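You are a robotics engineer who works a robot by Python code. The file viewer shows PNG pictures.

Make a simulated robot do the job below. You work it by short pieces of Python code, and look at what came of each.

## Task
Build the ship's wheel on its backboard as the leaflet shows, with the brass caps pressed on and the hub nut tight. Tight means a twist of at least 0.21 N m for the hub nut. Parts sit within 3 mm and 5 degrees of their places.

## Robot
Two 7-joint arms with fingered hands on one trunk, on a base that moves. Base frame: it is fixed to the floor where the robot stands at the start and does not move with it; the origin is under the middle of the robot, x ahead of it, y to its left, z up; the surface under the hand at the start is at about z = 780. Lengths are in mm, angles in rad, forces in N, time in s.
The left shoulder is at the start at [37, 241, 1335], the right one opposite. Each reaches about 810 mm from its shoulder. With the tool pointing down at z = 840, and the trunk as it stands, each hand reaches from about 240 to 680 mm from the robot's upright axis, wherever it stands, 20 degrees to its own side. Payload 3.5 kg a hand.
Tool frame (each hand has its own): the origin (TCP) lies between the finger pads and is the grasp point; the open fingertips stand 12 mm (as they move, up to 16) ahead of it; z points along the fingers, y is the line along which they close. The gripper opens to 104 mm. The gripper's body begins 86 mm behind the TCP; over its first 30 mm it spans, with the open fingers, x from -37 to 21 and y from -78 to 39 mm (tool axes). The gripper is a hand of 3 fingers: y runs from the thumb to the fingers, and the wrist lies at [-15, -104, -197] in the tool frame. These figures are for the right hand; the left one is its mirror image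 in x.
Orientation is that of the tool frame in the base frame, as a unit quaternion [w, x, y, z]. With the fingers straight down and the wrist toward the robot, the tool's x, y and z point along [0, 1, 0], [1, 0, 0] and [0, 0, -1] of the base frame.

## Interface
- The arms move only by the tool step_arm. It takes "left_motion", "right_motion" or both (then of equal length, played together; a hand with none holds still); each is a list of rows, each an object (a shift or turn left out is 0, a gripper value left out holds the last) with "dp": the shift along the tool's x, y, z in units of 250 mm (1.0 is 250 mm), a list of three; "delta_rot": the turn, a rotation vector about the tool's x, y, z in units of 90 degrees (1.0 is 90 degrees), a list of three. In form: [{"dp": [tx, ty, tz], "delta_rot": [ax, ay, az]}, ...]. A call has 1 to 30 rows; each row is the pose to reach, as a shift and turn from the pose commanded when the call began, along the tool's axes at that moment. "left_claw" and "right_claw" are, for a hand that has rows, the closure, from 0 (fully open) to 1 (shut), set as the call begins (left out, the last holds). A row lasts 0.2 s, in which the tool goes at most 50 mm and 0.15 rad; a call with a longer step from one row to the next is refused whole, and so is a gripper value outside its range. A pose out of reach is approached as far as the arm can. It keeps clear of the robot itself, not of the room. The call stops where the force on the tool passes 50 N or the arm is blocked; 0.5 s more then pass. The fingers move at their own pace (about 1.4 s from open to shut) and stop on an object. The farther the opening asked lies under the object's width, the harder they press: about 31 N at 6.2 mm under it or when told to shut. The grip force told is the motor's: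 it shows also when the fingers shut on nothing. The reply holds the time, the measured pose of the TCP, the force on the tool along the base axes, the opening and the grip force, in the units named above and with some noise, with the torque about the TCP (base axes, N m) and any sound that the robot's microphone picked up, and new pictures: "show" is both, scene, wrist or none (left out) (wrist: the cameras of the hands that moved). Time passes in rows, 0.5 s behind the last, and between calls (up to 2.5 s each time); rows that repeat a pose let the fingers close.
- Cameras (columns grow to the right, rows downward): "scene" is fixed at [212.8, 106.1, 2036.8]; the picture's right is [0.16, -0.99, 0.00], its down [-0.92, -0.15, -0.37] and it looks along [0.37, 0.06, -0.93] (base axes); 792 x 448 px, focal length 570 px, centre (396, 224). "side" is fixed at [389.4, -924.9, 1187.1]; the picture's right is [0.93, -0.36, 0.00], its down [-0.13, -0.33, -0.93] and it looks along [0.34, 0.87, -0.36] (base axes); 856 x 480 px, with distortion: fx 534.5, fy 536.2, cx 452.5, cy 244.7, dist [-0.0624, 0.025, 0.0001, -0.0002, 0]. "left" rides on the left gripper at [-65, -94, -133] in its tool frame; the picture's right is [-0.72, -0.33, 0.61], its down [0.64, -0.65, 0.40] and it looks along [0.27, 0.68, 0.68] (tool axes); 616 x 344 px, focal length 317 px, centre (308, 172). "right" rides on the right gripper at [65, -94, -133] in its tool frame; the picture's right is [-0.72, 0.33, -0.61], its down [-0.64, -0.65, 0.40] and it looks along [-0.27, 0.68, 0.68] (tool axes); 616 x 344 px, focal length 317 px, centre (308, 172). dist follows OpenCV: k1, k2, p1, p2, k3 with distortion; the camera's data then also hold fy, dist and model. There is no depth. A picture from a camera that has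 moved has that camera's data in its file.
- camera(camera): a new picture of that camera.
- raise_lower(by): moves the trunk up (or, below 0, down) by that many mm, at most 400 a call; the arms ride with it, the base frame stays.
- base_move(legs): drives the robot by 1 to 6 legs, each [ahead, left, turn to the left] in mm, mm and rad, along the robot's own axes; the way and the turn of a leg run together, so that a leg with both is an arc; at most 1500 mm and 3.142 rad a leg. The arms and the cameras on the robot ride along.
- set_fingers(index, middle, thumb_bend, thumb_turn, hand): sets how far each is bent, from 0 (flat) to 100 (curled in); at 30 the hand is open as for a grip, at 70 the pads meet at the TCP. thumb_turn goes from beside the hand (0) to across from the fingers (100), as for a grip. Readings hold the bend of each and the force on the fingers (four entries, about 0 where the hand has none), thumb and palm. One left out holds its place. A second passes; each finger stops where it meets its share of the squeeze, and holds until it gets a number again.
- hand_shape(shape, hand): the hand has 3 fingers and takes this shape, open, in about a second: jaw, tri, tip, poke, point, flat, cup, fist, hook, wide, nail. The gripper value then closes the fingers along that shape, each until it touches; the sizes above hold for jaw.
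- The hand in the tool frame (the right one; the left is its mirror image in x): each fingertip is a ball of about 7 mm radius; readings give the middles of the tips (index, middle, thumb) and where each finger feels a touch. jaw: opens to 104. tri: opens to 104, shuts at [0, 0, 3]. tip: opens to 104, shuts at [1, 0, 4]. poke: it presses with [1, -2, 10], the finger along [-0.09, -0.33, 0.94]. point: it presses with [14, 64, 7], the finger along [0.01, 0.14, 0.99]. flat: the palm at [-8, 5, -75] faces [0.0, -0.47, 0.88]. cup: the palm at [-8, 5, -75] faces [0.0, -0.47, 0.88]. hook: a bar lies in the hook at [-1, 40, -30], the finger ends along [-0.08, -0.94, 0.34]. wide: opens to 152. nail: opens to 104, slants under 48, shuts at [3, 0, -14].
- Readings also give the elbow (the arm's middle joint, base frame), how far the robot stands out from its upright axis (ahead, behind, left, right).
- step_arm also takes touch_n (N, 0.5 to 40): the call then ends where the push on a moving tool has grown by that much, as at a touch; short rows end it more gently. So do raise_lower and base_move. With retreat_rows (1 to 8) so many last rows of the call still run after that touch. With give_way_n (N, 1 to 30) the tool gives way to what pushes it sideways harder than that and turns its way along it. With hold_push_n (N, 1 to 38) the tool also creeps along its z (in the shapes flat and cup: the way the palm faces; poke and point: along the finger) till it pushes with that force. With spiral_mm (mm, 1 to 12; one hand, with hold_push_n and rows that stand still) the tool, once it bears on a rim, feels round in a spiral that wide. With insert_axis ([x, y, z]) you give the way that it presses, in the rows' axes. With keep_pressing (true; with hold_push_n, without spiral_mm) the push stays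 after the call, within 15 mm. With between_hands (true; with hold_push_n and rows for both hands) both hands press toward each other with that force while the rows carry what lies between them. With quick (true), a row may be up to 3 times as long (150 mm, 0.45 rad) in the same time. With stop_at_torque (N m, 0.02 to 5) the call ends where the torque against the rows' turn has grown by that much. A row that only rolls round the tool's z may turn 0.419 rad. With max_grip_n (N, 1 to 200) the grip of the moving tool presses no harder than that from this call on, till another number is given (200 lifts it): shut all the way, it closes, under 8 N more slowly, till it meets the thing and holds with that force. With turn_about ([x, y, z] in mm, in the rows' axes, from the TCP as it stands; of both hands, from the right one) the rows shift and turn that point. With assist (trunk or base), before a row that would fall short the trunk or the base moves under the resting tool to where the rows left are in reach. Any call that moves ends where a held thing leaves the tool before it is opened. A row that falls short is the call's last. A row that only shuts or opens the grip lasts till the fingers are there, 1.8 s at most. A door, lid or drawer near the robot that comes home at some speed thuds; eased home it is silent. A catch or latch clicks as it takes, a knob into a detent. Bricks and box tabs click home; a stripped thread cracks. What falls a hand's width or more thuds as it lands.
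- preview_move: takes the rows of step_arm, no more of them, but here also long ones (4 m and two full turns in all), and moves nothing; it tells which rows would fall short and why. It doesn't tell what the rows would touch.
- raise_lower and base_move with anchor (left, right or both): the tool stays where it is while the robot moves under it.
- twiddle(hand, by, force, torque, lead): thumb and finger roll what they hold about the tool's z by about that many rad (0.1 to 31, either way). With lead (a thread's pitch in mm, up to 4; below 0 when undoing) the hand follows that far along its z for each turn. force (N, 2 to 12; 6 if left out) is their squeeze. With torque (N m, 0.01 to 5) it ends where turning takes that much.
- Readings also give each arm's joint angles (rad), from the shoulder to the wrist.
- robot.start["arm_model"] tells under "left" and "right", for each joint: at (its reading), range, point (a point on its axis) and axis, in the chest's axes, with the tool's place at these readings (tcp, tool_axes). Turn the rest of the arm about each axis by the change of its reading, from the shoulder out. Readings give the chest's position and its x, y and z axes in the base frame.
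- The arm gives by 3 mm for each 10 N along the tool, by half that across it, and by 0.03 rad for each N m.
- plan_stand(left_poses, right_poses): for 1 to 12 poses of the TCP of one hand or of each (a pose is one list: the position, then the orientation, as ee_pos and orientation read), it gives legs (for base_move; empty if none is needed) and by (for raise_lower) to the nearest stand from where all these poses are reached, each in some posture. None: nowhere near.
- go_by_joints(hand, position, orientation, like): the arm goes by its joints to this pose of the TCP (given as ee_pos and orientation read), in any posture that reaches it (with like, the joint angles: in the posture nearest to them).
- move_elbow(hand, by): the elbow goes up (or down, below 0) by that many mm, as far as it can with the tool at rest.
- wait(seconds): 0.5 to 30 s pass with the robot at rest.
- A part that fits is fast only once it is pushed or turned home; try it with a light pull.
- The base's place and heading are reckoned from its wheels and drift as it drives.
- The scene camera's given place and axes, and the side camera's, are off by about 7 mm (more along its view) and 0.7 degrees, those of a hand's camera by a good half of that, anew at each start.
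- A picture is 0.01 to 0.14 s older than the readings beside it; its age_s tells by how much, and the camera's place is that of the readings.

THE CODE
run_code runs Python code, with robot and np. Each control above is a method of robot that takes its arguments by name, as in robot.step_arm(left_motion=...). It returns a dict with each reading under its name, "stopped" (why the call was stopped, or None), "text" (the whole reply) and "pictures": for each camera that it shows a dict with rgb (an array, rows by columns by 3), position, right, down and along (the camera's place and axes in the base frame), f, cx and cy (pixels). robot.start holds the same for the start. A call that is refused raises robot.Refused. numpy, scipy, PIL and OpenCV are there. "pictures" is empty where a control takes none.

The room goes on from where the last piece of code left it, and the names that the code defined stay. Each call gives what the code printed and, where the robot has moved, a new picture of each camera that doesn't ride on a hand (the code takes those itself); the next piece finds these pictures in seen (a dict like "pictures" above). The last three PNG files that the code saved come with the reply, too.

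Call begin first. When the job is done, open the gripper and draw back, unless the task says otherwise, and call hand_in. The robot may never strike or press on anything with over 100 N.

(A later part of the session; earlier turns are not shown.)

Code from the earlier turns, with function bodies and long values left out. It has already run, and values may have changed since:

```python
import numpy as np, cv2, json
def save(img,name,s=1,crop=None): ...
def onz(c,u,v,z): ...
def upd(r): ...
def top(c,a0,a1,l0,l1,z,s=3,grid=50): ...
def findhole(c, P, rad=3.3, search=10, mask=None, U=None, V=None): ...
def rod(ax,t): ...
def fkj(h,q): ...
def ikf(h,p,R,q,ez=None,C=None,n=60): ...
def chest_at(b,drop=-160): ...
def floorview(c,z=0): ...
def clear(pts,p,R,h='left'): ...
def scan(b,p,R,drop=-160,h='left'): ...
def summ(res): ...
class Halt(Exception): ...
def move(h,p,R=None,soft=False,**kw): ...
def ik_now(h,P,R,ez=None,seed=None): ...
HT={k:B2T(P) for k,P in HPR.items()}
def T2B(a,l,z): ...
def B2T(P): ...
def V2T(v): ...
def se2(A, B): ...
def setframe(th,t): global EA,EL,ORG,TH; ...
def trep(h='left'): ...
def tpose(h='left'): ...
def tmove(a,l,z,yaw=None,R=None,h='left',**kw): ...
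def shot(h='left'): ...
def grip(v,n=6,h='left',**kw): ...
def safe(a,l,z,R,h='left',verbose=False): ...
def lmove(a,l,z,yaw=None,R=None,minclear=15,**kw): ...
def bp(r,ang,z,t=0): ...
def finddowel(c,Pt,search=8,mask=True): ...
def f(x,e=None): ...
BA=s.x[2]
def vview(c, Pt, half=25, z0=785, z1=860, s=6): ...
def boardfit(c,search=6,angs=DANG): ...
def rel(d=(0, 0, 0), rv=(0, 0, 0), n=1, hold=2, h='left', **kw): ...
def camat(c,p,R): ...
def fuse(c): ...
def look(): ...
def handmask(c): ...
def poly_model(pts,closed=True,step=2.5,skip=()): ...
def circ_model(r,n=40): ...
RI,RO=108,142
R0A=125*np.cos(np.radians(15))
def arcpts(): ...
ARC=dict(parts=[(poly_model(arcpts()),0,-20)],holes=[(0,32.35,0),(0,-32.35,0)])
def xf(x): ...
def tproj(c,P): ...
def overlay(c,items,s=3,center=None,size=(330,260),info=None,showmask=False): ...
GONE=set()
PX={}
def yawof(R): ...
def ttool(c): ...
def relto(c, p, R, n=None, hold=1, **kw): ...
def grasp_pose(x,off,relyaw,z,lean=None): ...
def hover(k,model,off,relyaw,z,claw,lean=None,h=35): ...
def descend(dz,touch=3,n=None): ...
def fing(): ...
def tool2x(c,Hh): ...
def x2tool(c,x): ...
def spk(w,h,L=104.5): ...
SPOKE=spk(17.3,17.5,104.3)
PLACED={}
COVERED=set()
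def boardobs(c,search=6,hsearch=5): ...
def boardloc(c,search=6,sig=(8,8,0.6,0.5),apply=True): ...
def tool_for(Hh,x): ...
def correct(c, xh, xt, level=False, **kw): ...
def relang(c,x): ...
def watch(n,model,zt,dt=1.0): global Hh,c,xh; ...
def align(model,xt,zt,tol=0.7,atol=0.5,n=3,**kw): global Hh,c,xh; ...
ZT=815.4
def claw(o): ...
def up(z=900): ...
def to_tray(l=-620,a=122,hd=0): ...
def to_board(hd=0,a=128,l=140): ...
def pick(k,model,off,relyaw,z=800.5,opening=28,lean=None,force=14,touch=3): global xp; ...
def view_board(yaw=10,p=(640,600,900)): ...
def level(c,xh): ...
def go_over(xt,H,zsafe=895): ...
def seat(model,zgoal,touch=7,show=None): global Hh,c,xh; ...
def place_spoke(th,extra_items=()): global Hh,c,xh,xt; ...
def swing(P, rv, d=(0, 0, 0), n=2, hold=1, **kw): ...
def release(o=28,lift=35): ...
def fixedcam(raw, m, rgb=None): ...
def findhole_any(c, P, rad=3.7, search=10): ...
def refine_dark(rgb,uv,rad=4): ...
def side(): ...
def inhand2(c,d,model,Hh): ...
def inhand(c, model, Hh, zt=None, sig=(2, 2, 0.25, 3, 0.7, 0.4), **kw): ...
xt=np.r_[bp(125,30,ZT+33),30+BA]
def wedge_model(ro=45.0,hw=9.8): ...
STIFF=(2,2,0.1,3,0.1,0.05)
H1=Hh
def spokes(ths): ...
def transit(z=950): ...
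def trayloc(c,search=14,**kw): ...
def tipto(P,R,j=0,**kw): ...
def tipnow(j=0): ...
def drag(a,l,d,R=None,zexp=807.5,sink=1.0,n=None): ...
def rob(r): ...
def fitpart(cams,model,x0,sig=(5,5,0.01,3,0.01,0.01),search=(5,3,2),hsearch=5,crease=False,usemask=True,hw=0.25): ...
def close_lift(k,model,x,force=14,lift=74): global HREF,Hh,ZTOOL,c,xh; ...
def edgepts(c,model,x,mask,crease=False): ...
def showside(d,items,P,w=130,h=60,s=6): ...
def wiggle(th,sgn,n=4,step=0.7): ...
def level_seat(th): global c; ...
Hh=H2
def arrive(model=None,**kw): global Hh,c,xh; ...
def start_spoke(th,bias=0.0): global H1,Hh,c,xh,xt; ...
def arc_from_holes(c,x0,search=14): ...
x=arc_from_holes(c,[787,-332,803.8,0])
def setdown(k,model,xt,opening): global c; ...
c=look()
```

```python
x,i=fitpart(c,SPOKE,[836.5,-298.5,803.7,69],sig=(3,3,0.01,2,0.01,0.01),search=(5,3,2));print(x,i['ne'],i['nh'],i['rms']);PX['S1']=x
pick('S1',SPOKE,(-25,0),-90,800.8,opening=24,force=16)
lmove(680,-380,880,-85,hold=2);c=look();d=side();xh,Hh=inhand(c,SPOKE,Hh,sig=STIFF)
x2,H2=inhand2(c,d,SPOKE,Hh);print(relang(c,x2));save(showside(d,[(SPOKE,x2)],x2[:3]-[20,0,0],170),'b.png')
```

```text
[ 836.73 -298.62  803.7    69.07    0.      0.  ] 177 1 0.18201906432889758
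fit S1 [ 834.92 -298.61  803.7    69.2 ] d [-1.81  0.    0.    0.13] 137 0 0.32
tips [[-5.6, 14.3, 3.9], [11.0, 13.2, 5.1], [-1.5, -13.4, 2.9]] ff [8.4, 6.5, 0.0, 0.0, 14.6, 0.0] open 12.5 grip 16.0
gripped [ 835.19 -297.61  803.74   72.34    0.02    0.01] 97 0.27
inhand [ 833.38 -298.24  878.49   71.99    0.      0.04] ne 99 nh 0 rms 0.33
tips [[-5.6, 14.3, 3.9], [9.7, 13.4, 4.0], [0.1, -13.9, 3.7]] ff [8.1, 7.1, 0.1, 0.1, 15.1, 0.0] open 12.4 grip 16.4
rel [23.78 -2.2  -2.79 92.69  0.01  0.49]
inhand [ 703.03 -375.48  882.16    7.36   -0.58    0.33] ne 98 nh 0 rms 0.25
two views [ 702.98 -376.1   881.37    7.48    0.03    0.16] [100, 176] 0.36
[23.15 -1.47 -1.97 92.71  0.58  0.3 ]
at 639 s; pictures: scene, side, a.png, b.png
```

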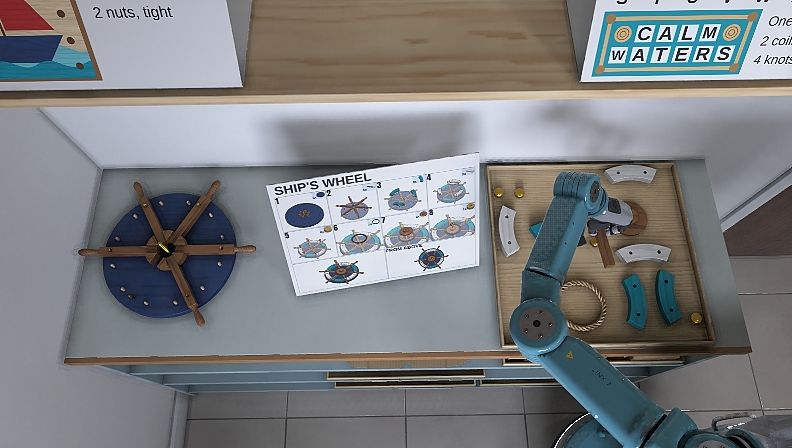

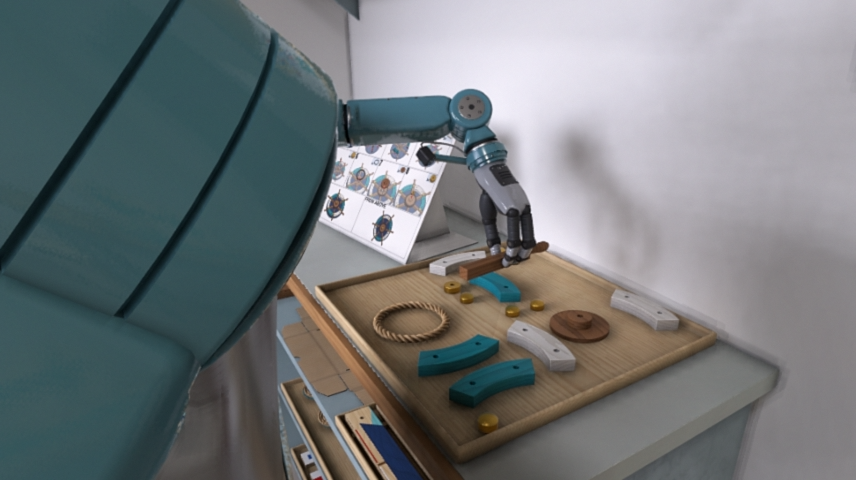

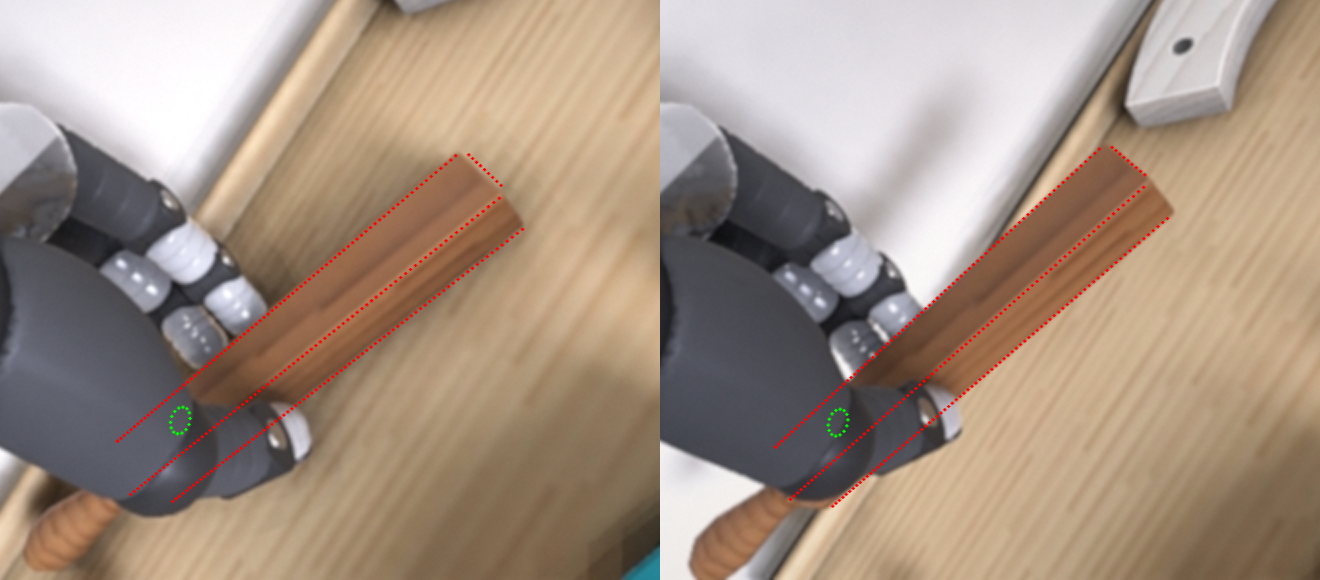

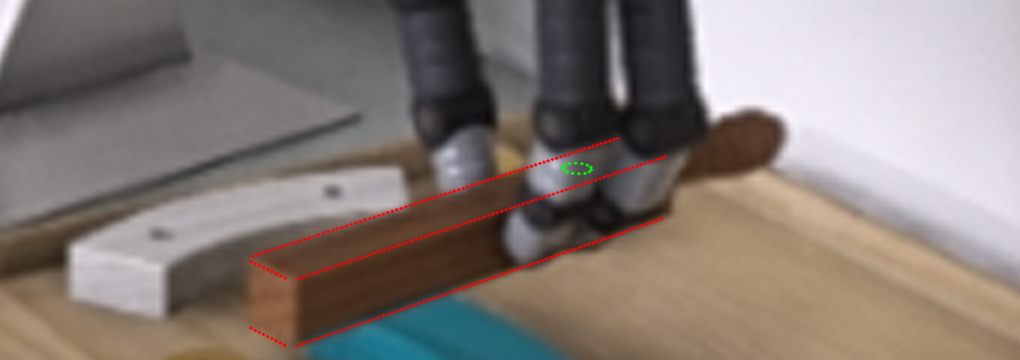

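```python
Hh=H2;HREF=H2;ZTOOL=Hh[0][2]
up(930);to_board();arrive(SPOKE)
ok=start_spoke(150,-0.3);print(ok)
if ok: zt=seat(SPOKE,ZT)
```

```text
base [129.92 137.77  -0.03] None 
boardloc [15, 225, 255, 285, 315, 345] y [ 1.04  5.01 -0.34  0.24] res [0.2 0.1 0.1 0.2 0.1 0.2]
boardloc [15, 225, 255, 285, 315, 345] y [-0.02  0.01 -0.28  0.  ] res [0.1 0.1 0.1 0.1 0.2 0.2]
inhand [631.47 618.84 903.33 102.41   0.52   0.15] ne 85 nh 0 rms 0.54
boardloc [45, 75, 105, 165] y [ 0.71 -0.81  0.11 -0.04] res [0.1 0.5 0.1 0. ]
inhand [564.14 651.87 849.05 148.39   0.21   0.07] ne 98 nh 0 rms 0.47
corr [ 1.71 -1.59 -0.65  1.29]
boardloc [45, 75, 105, 165] y [-0.71 -0.23  0.1   0.27] res [0.2 0.4 0.  0.1]
inhand [567.45 650.2  849.12 149.23   0.15   0.03] ne 98 nh 0 rms 0.56
corr [-1.6   0.08 -0.72  0.45]
boardloc [45, 75, 105, 165] y [ 1.59 -0.01 -0.52 -0.14] res [0.2 0.3 0.3 0.1]
inhand [565.13 650.42 848.08 150.05   0.25   0.16] ne 98 nh 0 rms 0.52
corr [ 0.71 -0.14  0.32 -0.37]
boardloc [45, 75, 105, 165] y [-1.58 -0.05  0.19 -0.09] res [0.2 0.5 0.  0. ]
inhand [566.34 650.39 849.11 149.61   0.23   0.08] ne 98 nh 0 rms 0.57
aligned [ 0.5   0.11  0.71 -0.07]
force [-0.26 -0.36 -0.05]
inhand [566.19 649.95 834.6  150.18   0.2    0.09] ne 99 nh 0 rms 0.61
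[24.47 -1.46 -2.03 91.26  0.61  0.33] [24.39 -2.23 -2.01 91.87  0.6   0.31]
True
part top at 815.0 (goal 815.4) no stop
tips [[-4.3, 13.4, 3.8], [12.0, 11.9, 3.2], [0.7, -15.2, 2.6]] ff [7.7, 8.0, 0.0, 0.1, 15.9, 0.0] open 11.6 grip 16.0
at 660 s; pictures: scene, side, a.png
```

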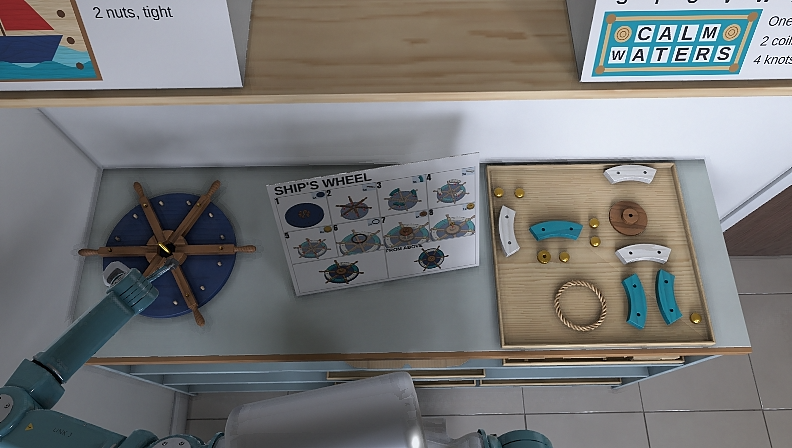

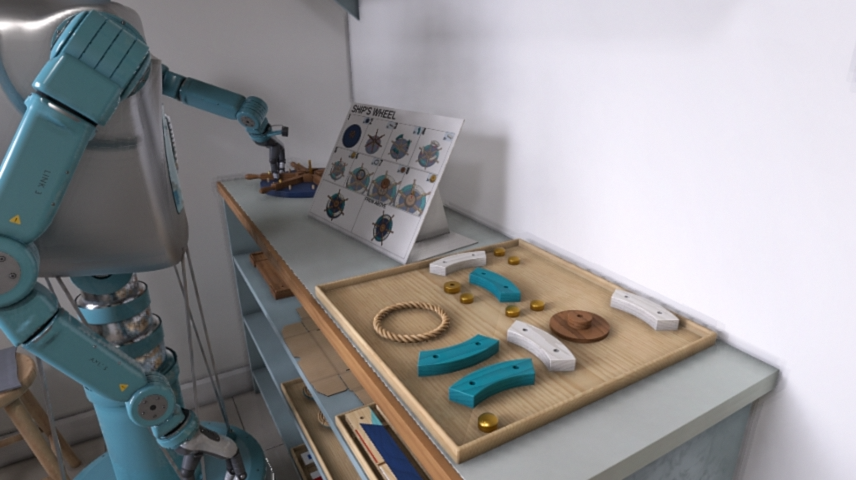

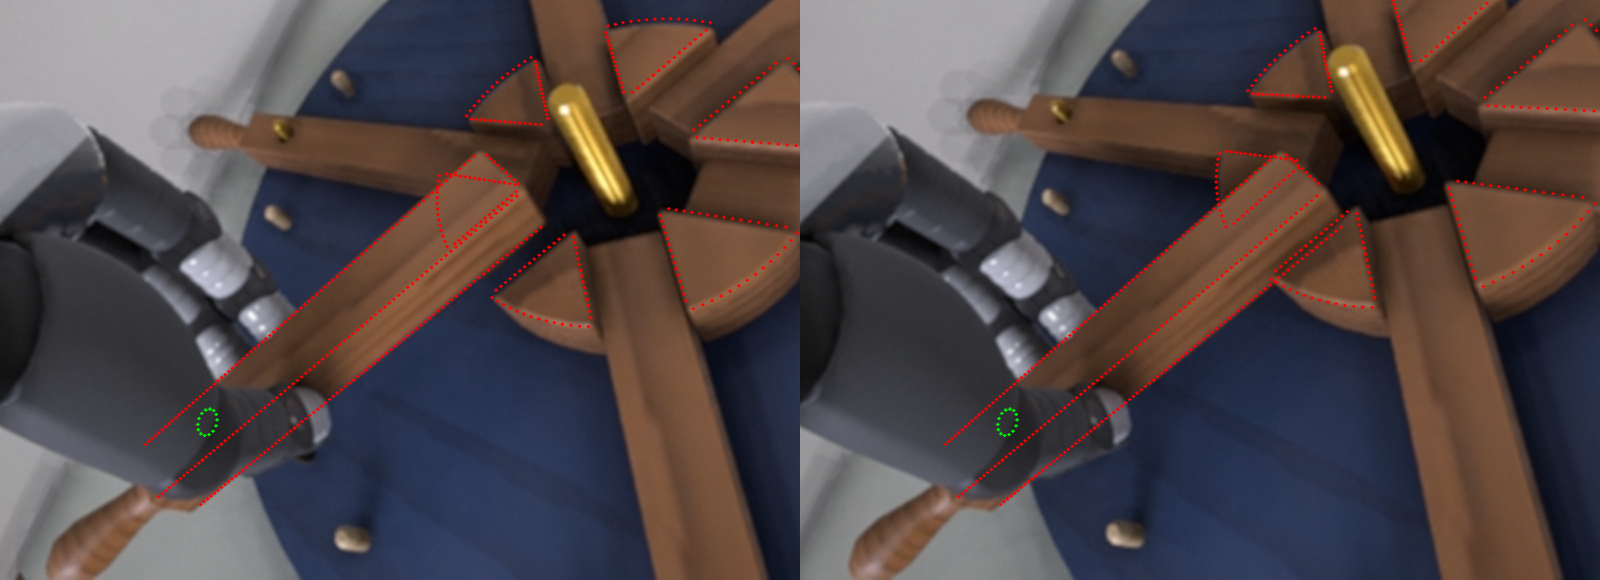

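```python
release(24);up(885);lmove(560,680,900,30,hold=2);c=look();boardloc(c,5)
save(overlay(c,spokes([150,90,-150]),2,(416,172),(400,344)),'b.png')
to_tray(-600)
lmove(680,-270,880,0,hold=2,claw=claw(42));c=look();trayloc(c)
PX['T1']=arc_from_holes(c,PX['T1'],8)
pick('T1',ARC,(4.25,0),0,800.8,opening=42,force=16)
```

```text
boardloc [15, 45, 75, 105, 135, 165] y [-0.14  0.3  -0.77  0.02] res [0.5 0.1 0.7 0.1 0.4 0.1]
base [ 119.53 -616.76   -0.64] None 
trayloc ['T1a', 'T1b', 'nut'] shift [-4.78 -5.57] dth -0.83 res 0.94
hole distance 64.7
[ 715.93 -309.08  803.94    1.1 ] 100 2 0.81
fit T1 [ 715.12 -308.27  803.94    1.81] d [-0.8   0.81 -0.    0.71] 70 1 0.82
tips [[-6.2, 21.7, 4.2], [11.0, 22.0, 4.1], [-0.3, -21.8, 3.2]] ff [9.2, 5.3, 0.0, 0.1, 14.7, 0.0] open 28.7 grip 16.1
gripped [ 715.63 -307.36  803.88    1.33    0.04   -0.  ] 45 0.73
inhand [ 716.31 -307.93  878.22    1.25    0.19   -0.29] ne 43 nh 1 rms 1.10
tips [[-6.2, 21.7, 4.2], [11.0, 22.0, 4.1], [-0.3, -21.8, 3.2]] ff [9.3, 5.6, 0.0, 0.0, 14.9, 0.0] open 28.7 grip 15.6
rel [ 0.49 -4.26 -2.84 -0.56  0.38 -0.25]
at 683 s; pictures: scene, side, b.png, a.png
```

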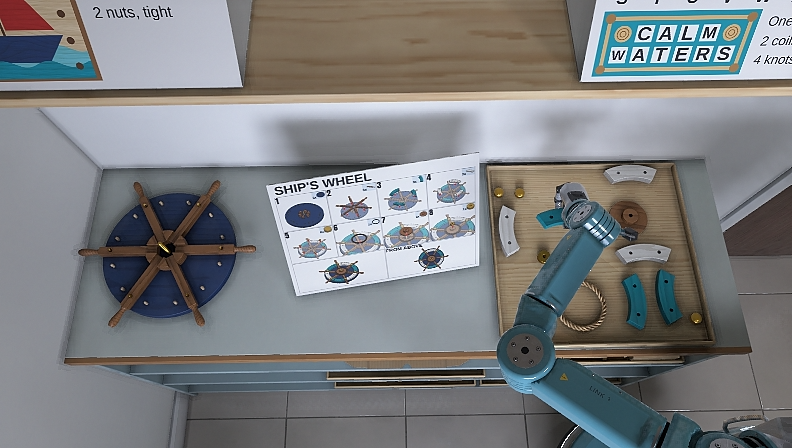

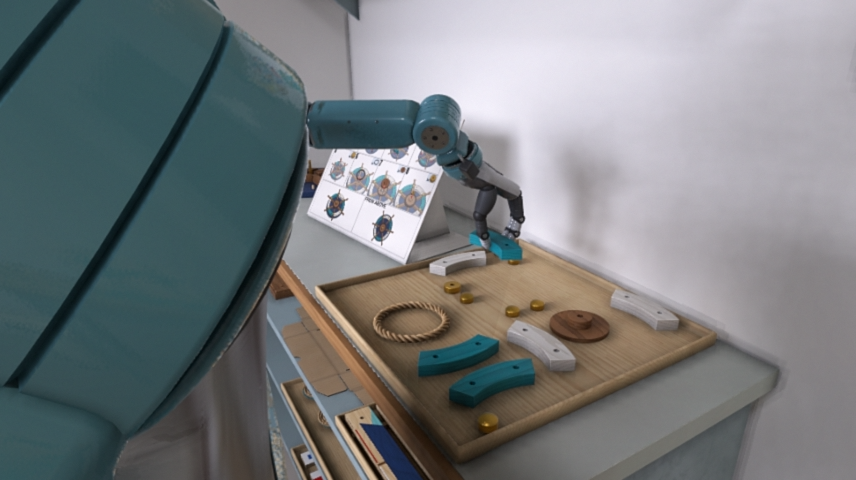

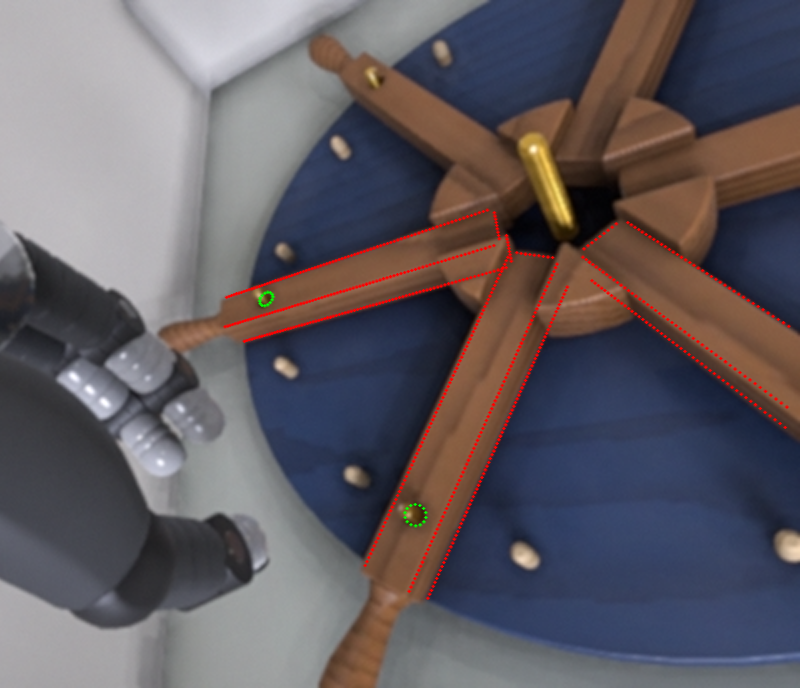

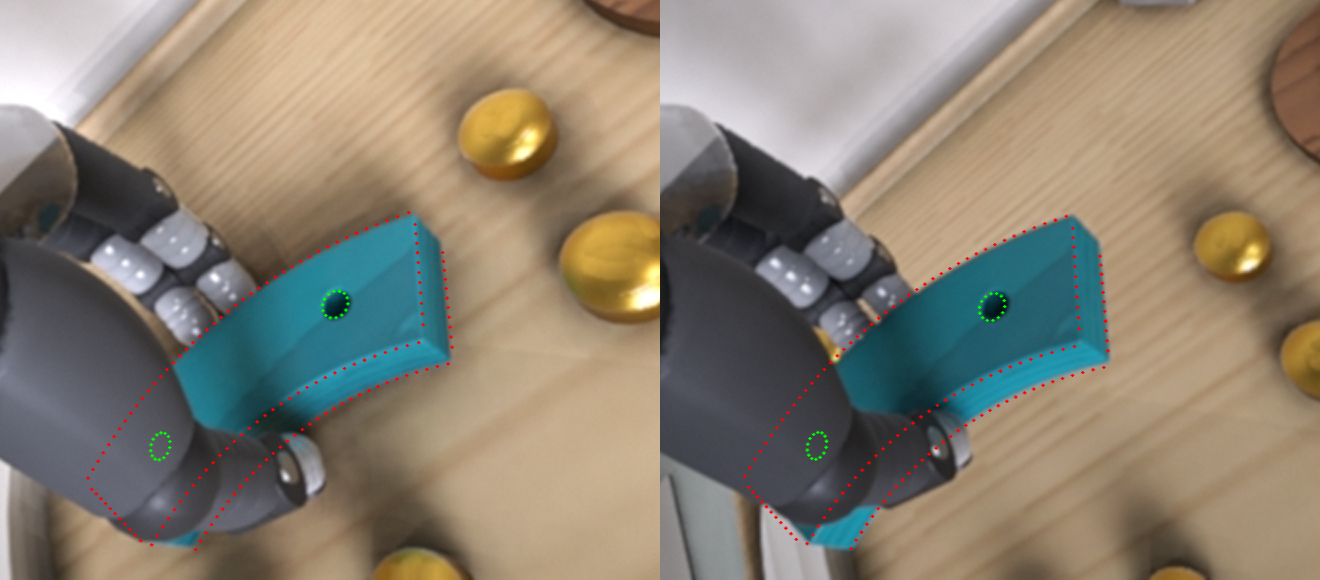

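```python
def arcpts(e=0.3):
    ro,ri=RO-e,RI+e;ao=np.radians(30)-np.arcsin((9.7+e)/ro);ai=np.radians(30)-np.arcsin((9.7+e)/ri)
    return [(ro*np.cos(t)-R0A,ro*np.sin(t)) for t in np.linspace(-ao,ao,60)]+[(ri*np.cos(t)-R0A,ri*np.sin(t)) for t in np.linspace(ai,-ai,45)]
ARC=dict(parts=[(poly_model(arcpts(),step=1.5),0,-17.6)],holes=[(0,32.35,0),(0,-32.35,0)])
lmove(600,-400,930,0,hold=2);c=look();trayloc(c);xh,Hh=inhand(c,ARC,Hh,sig=STIFF)
lmove(640,-420,880,-80,hold=2);c=look();d=side();x2,H2=inhand2(c,d,ARC,Hh);print(relang(c,x2));save(showside(d,[(ARC,x2)],x2[:3],170),'b.png')
def correct(c,xh,xt,level=False,gain=0.8,**kw):
    xt=np.array(list(xt)+[0]*(6-len(xt)),float)
    if not level: xt[4:]=xh[4:]
    e=xt-xh;e[3]=(e[3]+180)%360-180
    if np.linalg.norm(e[:2])<2.5: e[:3]*=gain
    p,R=tool_for(x2tool(c,xh),xh+e);return relto(c,p,R,**kw)
def hover_arc(ph,out=1.2):
    global xt,H1
    xt=np.r_[bp(R0A+out,ph,ZT+24),ph+BA];go_over(xt,Hh)
    e=align(ARC,xt,None,sig=STIFF,tol=0.6,atol=0.6);H1=Hh
    return e
def dow(c,im,s,u0=0,v0=0): return im
Hh=H2;HREF=H2;ZTOOL=Hh[0][2]
up(930);to_board();arrive(ARC)
e=hover_arc(-60)
save(overlay(c,[(ARC,xh)]+spokes([-30,-90]),2,(380,200),(460,290)),'a.png')
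```

```text
trayloc ['W1a', 'W1b', 'hub', 'T2a', 'T3a', 'W2a', 'W2b'] shift [ 2.79 -0.71] dth 0.59 res 1.32
inhand [ 592.31 -399.96  933.2    -1.4     0.23   -0.21] ne 63 nh 1 rms 0.77
two views [ 638.63 -415.35  882.21  -84.2    -0.97   -1.48] [65, 127] 0.67
[ 0.32 -3.72 -1.33 -3.9  -0.9  -1.25]
base [132.2  147.86  -0.23] None 
boardloc [15, 225, 255, 285, 315, 345] y [ 4.72  3.67 -0.67  0.14] res [0.1 0.1 0.1 0.1 0.2 0.1]
boardloc [15, 225, 255, 285, 315, 345] y [-0.02  0.   -0.61  0.  ] res [0.1 0.1 0.1 0.1 0.2 0.1]
inhand [632.46 592.97 901.88   7.5   -0.88  -1.35] ne 67 nh 1 rms 0.39
boardloc [255] y [-0.53  1.03 -0.   -0.01] res [0.]
inhand [734.57 480.13 839.85 -60.39   0.05   0.27] ne 67 nh 1 rms 0.56
boardloc [255] y [ 0.46  0.27 -0.    0.  ] res [0.]
inhand [734.75 481.78 839.01 -59.63  -0.05   0.16] ne 67 nh 1 rms 0.58
aligned [-0.26 -0.34 -0.39  0.39]
at 701 s; pictures: scene, side, b.png, a.png
```

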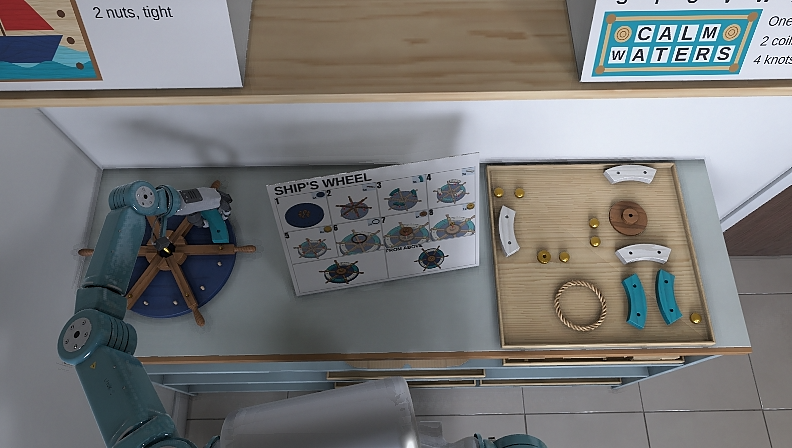

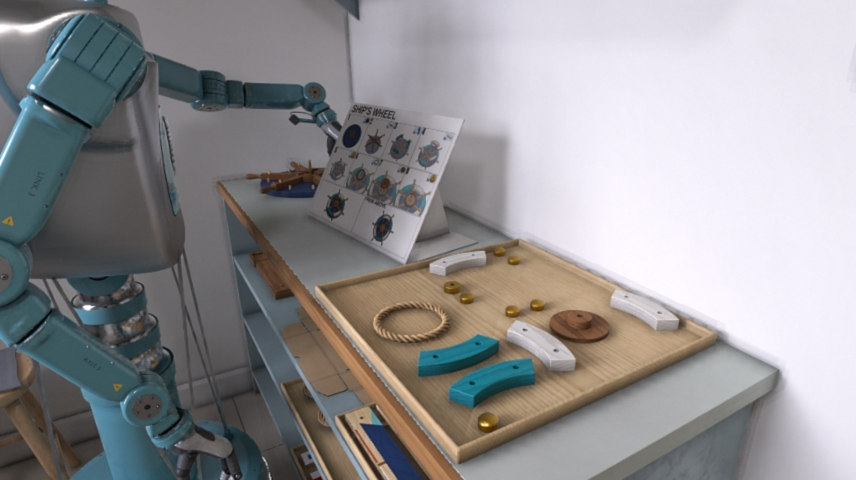

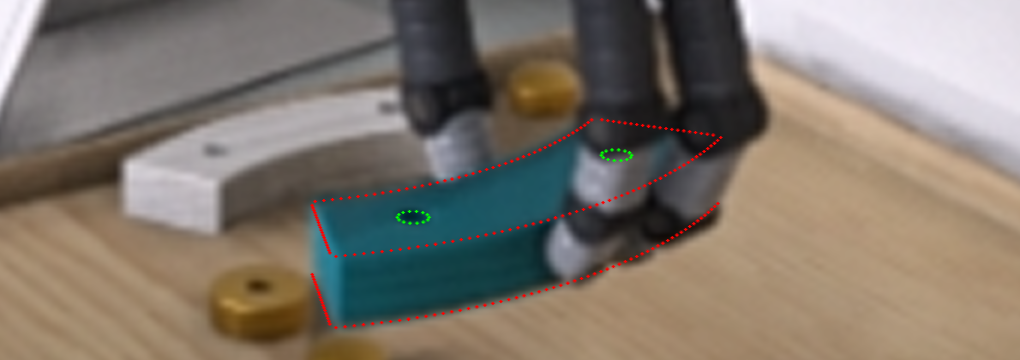

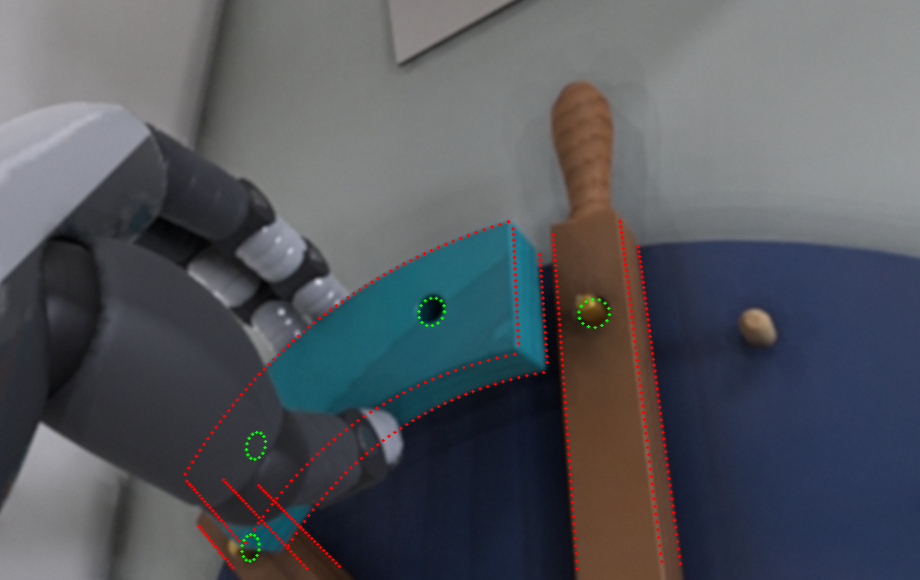

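```python
def insert_arc(ph,out=1.2):
    global c,xh,Hh
    e=align(ARC,xt,None,sig=STIFF,tol=0.7,atol=0.7,n=2);H1=Hh;a=relang(c,xh)
    r=descend(xh[2]-(ZT+18-4),touch=2.5,n=6);r=upd(robot.wait(seconds=0.5));F=V2T(r['left_mean force']);print('force',F)
    c=look();boardloc(c,4);xh,Hh=inhand(c,ARC,Hh,sig=STIFF);b=relang(c,xh);print(a,b)
    im0=overlay(c,[(ARC,tool2x(c,H1))]+spokes([ph-30,ph+30]),2,(380,200),(380,290))
    if F[2]>0.7: save(im0,'a.png');return None
    xg=np.r_[bp(R0A,ph,xh[2]),ph+BA];correct(c,xh,xg,gain=1.0)
    zt=seat(ARC,ZT,touch=6);r=upd(robot.wait(seconds=0.5));print('force',V2T(r['left_mean force']))
    save(np.hstack([im0,overlay(c,[(ARC,np.r_[bp(R0A,ph,ZT),ph+BA])],2,(380,200),(380,290))]),'a.png');return zt
zt=insert_arc(-60)
```

```text
boardloc [255] y [ 0.01  0.   -0.    0.  ] res [0.]
inhand [734.78 481.74 839.01 -59.7   -0.05   0.16] ne 67 nh 1 rms 0.55
aligned [-0.24 -0.38 -0.39  0.32]
force [ 0.19  0.21 -0.81]
boardloc [255] y [ 0.29 -0.65  0.    0.  ] res [0.]
inhand [734.87 482.39 830.65 -59.23  -0.01   0.25] ne 67 nh 1 rms 0.34
[-0.79 -5.6  -1.26 -2.39 -0.89 -1.23] [-0.47 -5.66 -1.27 -1.9  -0.91 -1.22]
part top at 814.3 (goal 815.4) no stop
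tips [[-6.1, 19.7, 3.7], [9.8, 21.6, 2.9], [1.4, -21.4, 2.6]] ff [9.3, 4.4, 0.1, 0.0, 14.6, 0.0] open 27.9 grip 15.7
force [-0.69  0.31  3.46]
at 707 s; pictures: scene, side, a.png
```

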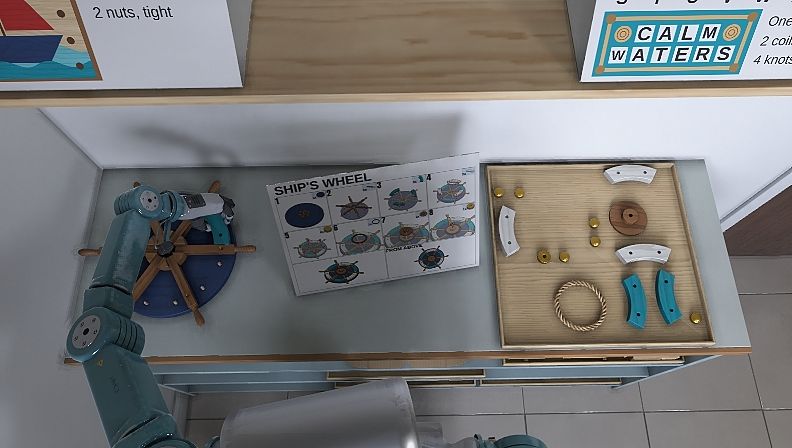

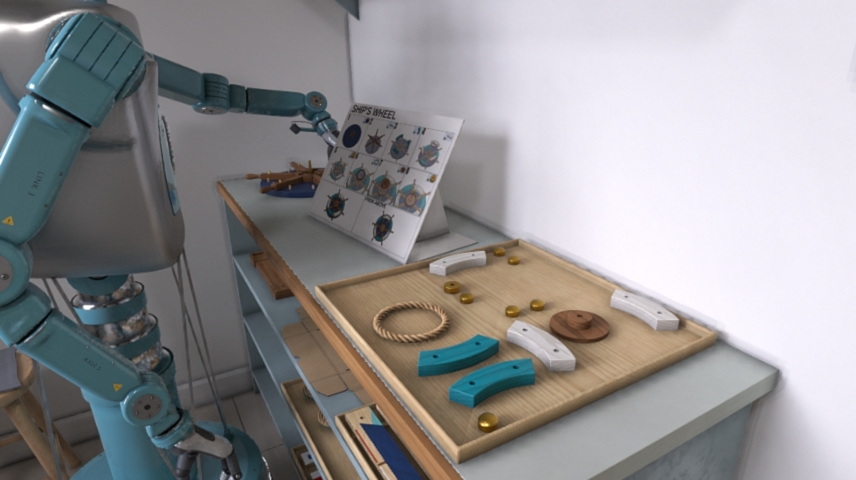

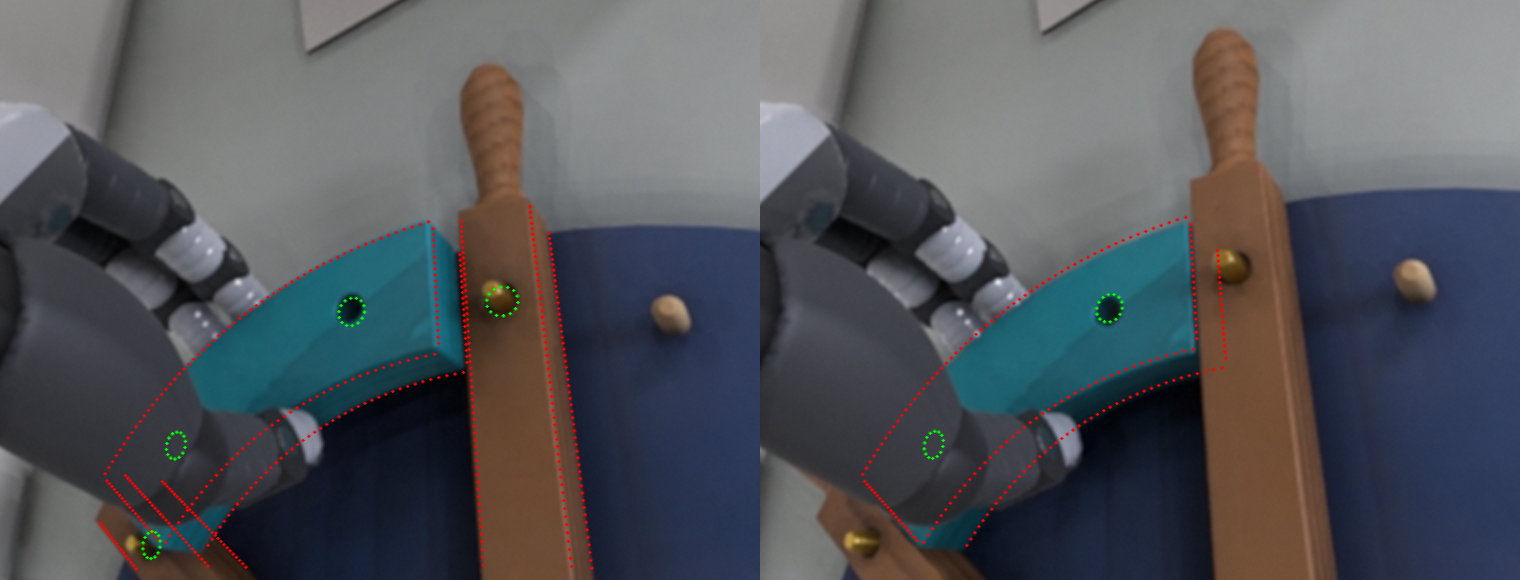

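```python
def done_arc(name,ph):
    release(42);up(890)
    o,R=xf(np.r_[bp(R0A,ph,ZT),ph+BA,0,0]);PLACED[name]=[o+R@h for h in ARC['holes']];COVERED.update({(ph+15)%360,(ph-15)%360})
def arcs(phs): return [(ARC,np.r_[bp(R0A,p,ZT),p+BA]) for p in phs]
done_arc('T1',-60)
lmove(680,560,890,0,hold=2);c=look();boardloc(c,5);save(overlay(c,arcs([-60]),2,(416,172),(400,344)),'b.png')
to_tray(-600)
lmove(580,-400,900,0,hold=2,claw=claw(40));c=look();trayloc(c)
lmove(560,-470,880,-70,hold=2);c=look();trayloc(c,6,upd_rot=False)
PX['T3']=arc_from_holes(c,PX['T3'],8);PX['T2']=arc_from_holes(c,PX['T2'],8)
pick('T3',ARC,(4.25,0),-180,800.8,opening=40,force=16)
```

```text
boardloc [255, 345, 'T10', 'T11'] y [-1.    0.01 -0.06  0.13] res [0.2 0.6 0.2 0.8]
base [ 106.47 -608.7    -0.79] None 
trayloc ['W1a', 'W1b', 'hub', 'T2a', 'T2b', 'T3a', 'W2a', 'W2b'] shift [-7.8  -2.19] dth -0.08 res 1.40
trayloc ['T2b', 'T3a', 'T3b'] shift [0.21 0.5 ] dth 0.00 res 0.09
hole distance 64.6
[ 552.25 -535.78  803.33   89.07] 128 2 0.61
hole distance 64.7
[ 543.33 -462.68  803.91  -92.51] 119 2 0.48
fit T3 [ 552.29 -536.8   803.33   89.62] d [ 0.04 -1.01 -0.    0.55] 97 1 0.59
tips [[-4.7, 22.3, 3.7], [10.7, 23.3, 3.8], [-2.1, -22.4, 2.7]] ff [8.7, 5.2, 0.1, 0.0, 14.1, 0.0] open 30.7 grip 16.0
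gripped [ 552.77 -535.43  803.26   90.91   -0.05   -0.  ] 62 0.51
inhand [ 552.49 -536.96  877.15   90.85   -0.31   -0.03] ne 63 nh 1 rms 0.88
tips [[-4.7, 22.3, 3.7], [10.7, 23.3, 3.8], [-0.3, -22.1, 2.9]] ff [8.5, 5.2, 0.0, 0.0, 14.1, 0.0] open 30.6 grip 16.1
rel [  -0.32    4.68   -1.97 -179.03   -0.24   -0.45]
at 732 s; pictures: scene, side, b.png, a.png
```

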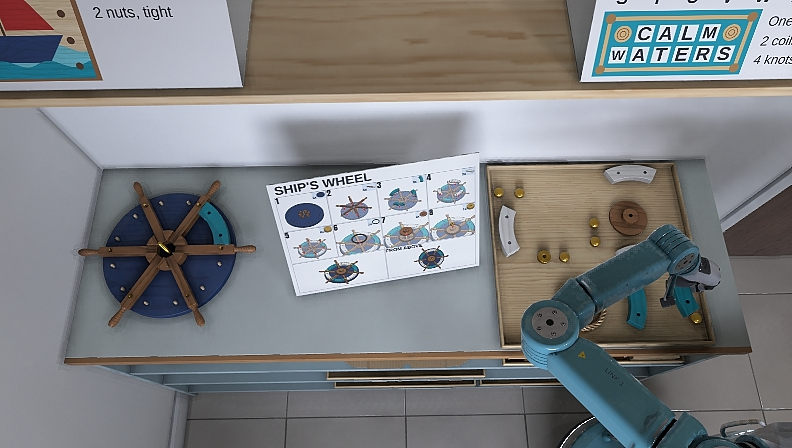

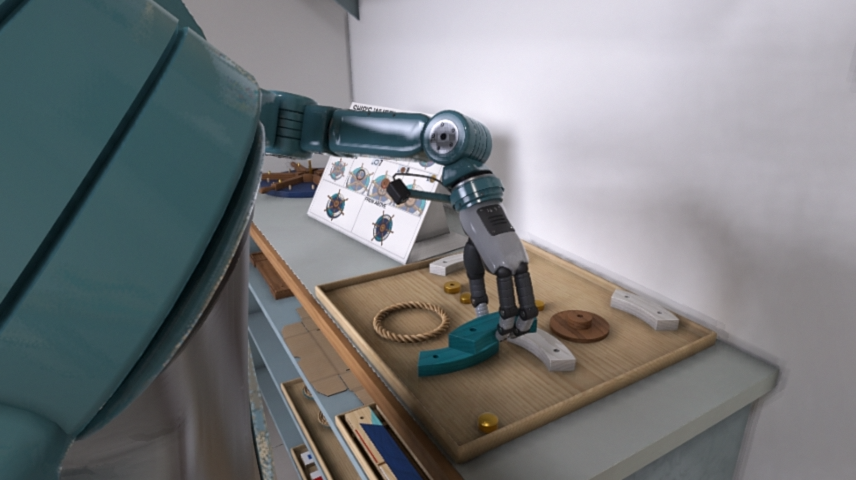

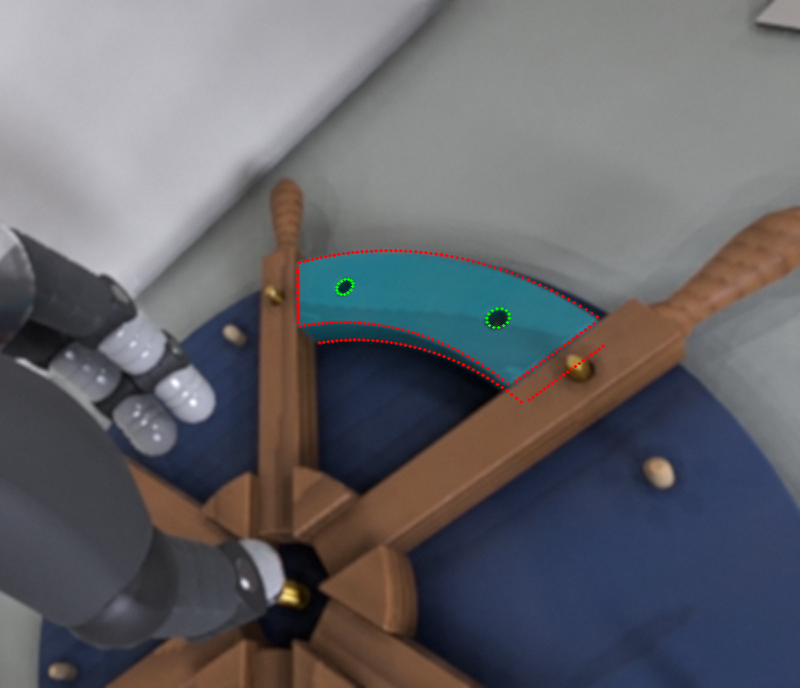

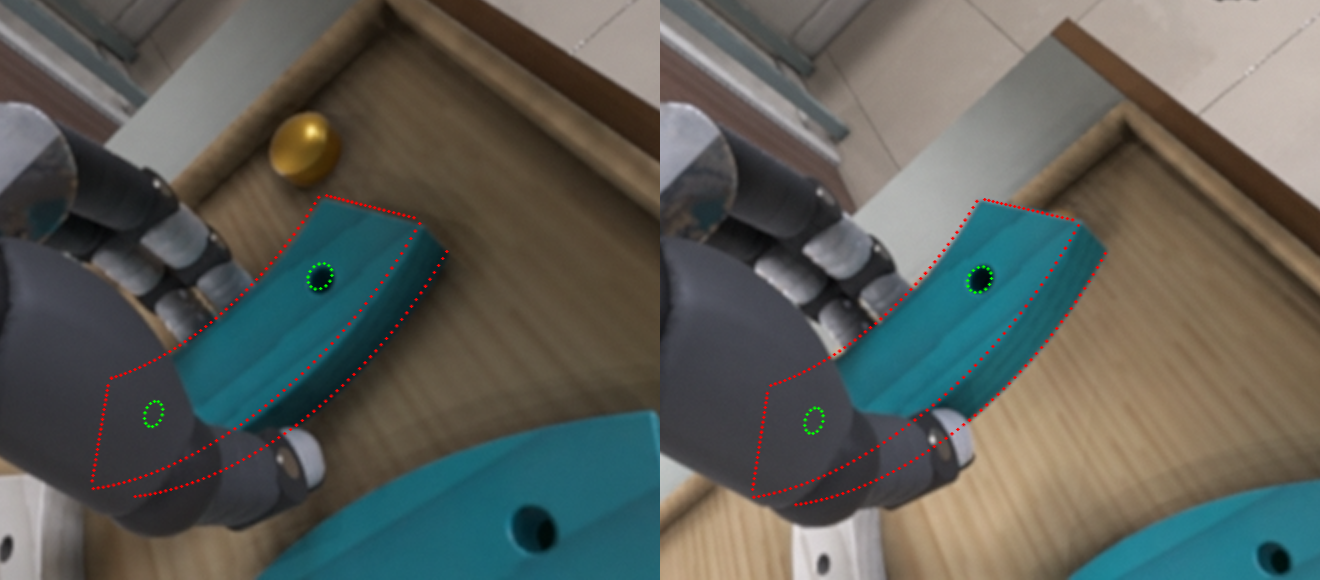

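```python
def two_view(model,w=170):
    global Hh,HREF,ZTOOL,c
    c=look();d=side();x2,H2=inhand2(c,d,model,Hh);print(relang(c,x2));im=showside(d,[(model,x2)],x2[:3],w,70,4)
    Hh=H2;HREF=H2;ZTOOL=Hh[0][2];return im
def refine_placed(c):
    ob=boardobs(c,4,4);nd=sum(not isinstance(o[0],str) for o in ob)
    if nd<3: return
    keep=dict(PLACED);PLACED.clear();y=boardloc(c,4);PLACED.update(keep)
    for k,P,uv in ob:
        if isinstance(k,str):
            Q=B2T(onz(c,uv[0],uv[1],ZT));dv=Q-P
            if np.linalg.norm(dv)<1.8: PLACED[k[:-1]][int(k[-1])]=P+0.7*dv
im=two_view(ARC)
up(930);to_board();arrive(ARC);refine_placed(c)
e=hover_arc(180);zt=insert_arc(180)
```

```text
two views [ 552.87 -537.84  875.95   91.06    0.12   -4.16] [64, 127] 0.77
[   0.05    5.55   -0.76 -178.83    0.19   -4.58]
base [116.69 148.02   0.32] None 
boardloc [15, 225, 255, 345, 'T10', 'T11'] y [-4.55  2.03 -0.93  0.08] res [0.2 0.2 0.2 0.4 0.3 0.9]
boardloc [15, 225, 255, 345, 'T10', 'T11'] y [ 0.02 -0.01 -0.97 -0.  ] res [0.2 0.2 0.1 0.4 0.3 0.9]
inhand [ 648.    599.82  902.08 -168.96   -0.1    -4.57] ne 62 nh 1 rms 0.75
boardloc [15, 225, 255, 345] y [ 0.11 -0.11 -0.06 -0.06] res [0.1 0.1 0.2 0.1]
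boardloc [225, 255, 'T10', 'T11'] y [-0.11  0.27 -0.04  0.08] res [0.1 0.5 0.1 0.2]
inhand [552.02 585.87 839.16 180.32   0.09  -0.29] ne 61 nh 1 rms 0.76
boardloc [225, 255, 'T10', 'T11'] y [-0.11 -1.45 -0.23 -0.1 ] res [0.1 0.5 0.1 0.3]
inhand [553.4  587.45 838.83 180.03   0.    -0.27] ne 61 nh 1 rms 0.77
boardloc [225, 255, 'T10', 'T11'] y [1.15 0.34 0.4  0.1 ] res [0.2 0.5 0.2 0.1]
inhand [550.85 587.49 839.8  177.99   0.03  -0.29] ne 61 nh 1 rms 0.69
boardloc [225, 255, 'T10', 'T11'] y [-1.29 -0.45 -0.52 -0.09] res [0.1 0.3 0.3 0.3]
inhand [552.3  587.59 838.93 180.     0.09  -0.35] ne 61 nh 1 rms 0.72
aligned [ 0.16 -0.2  -0.47  0.02]
boardloc [225, 255, 'T10', 'T11'] y [ 0.   -0.   -0.54 -0.  ] res [0.1 0.3 0.3 0.3]
inhand [ 552.3   587.57  838.95 -180.01    0.09   -0.35] ne 61 nh 1 rms 0.72
aligned [ 0.16 -0.22 -0.45  0.01]
force [ 0.54  0.12 -0.17]
boardloc [225, 'T10', 'T11'] y [-0.42  0.61  0.11  0.02] res [0.  0.2 0.1]
inhand [552.08 587.33 829.79 180.31   0.01  -0.34] ne 55 nh 1 rms 0.60
[  -0.65    3.44   -0.94 -179.76    0.28   -4.57] [  -0.95    3.35   -0.93 -179.42    0.25   -4.57]
part top at 814.5 (goal 815.4) no stop
tips [[-5.8, 21.0, 4.2], [11.5, 22.2, 4.4], [-1.3, -23.2, 3.0]] ff [9.2, 5.8, 0.1, 0.0, 14.8, 0.1] open 29.4 grip 15.7
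force [0.06 0.64 4.54]
at 752 s; pictures: scene, side, a.png
```

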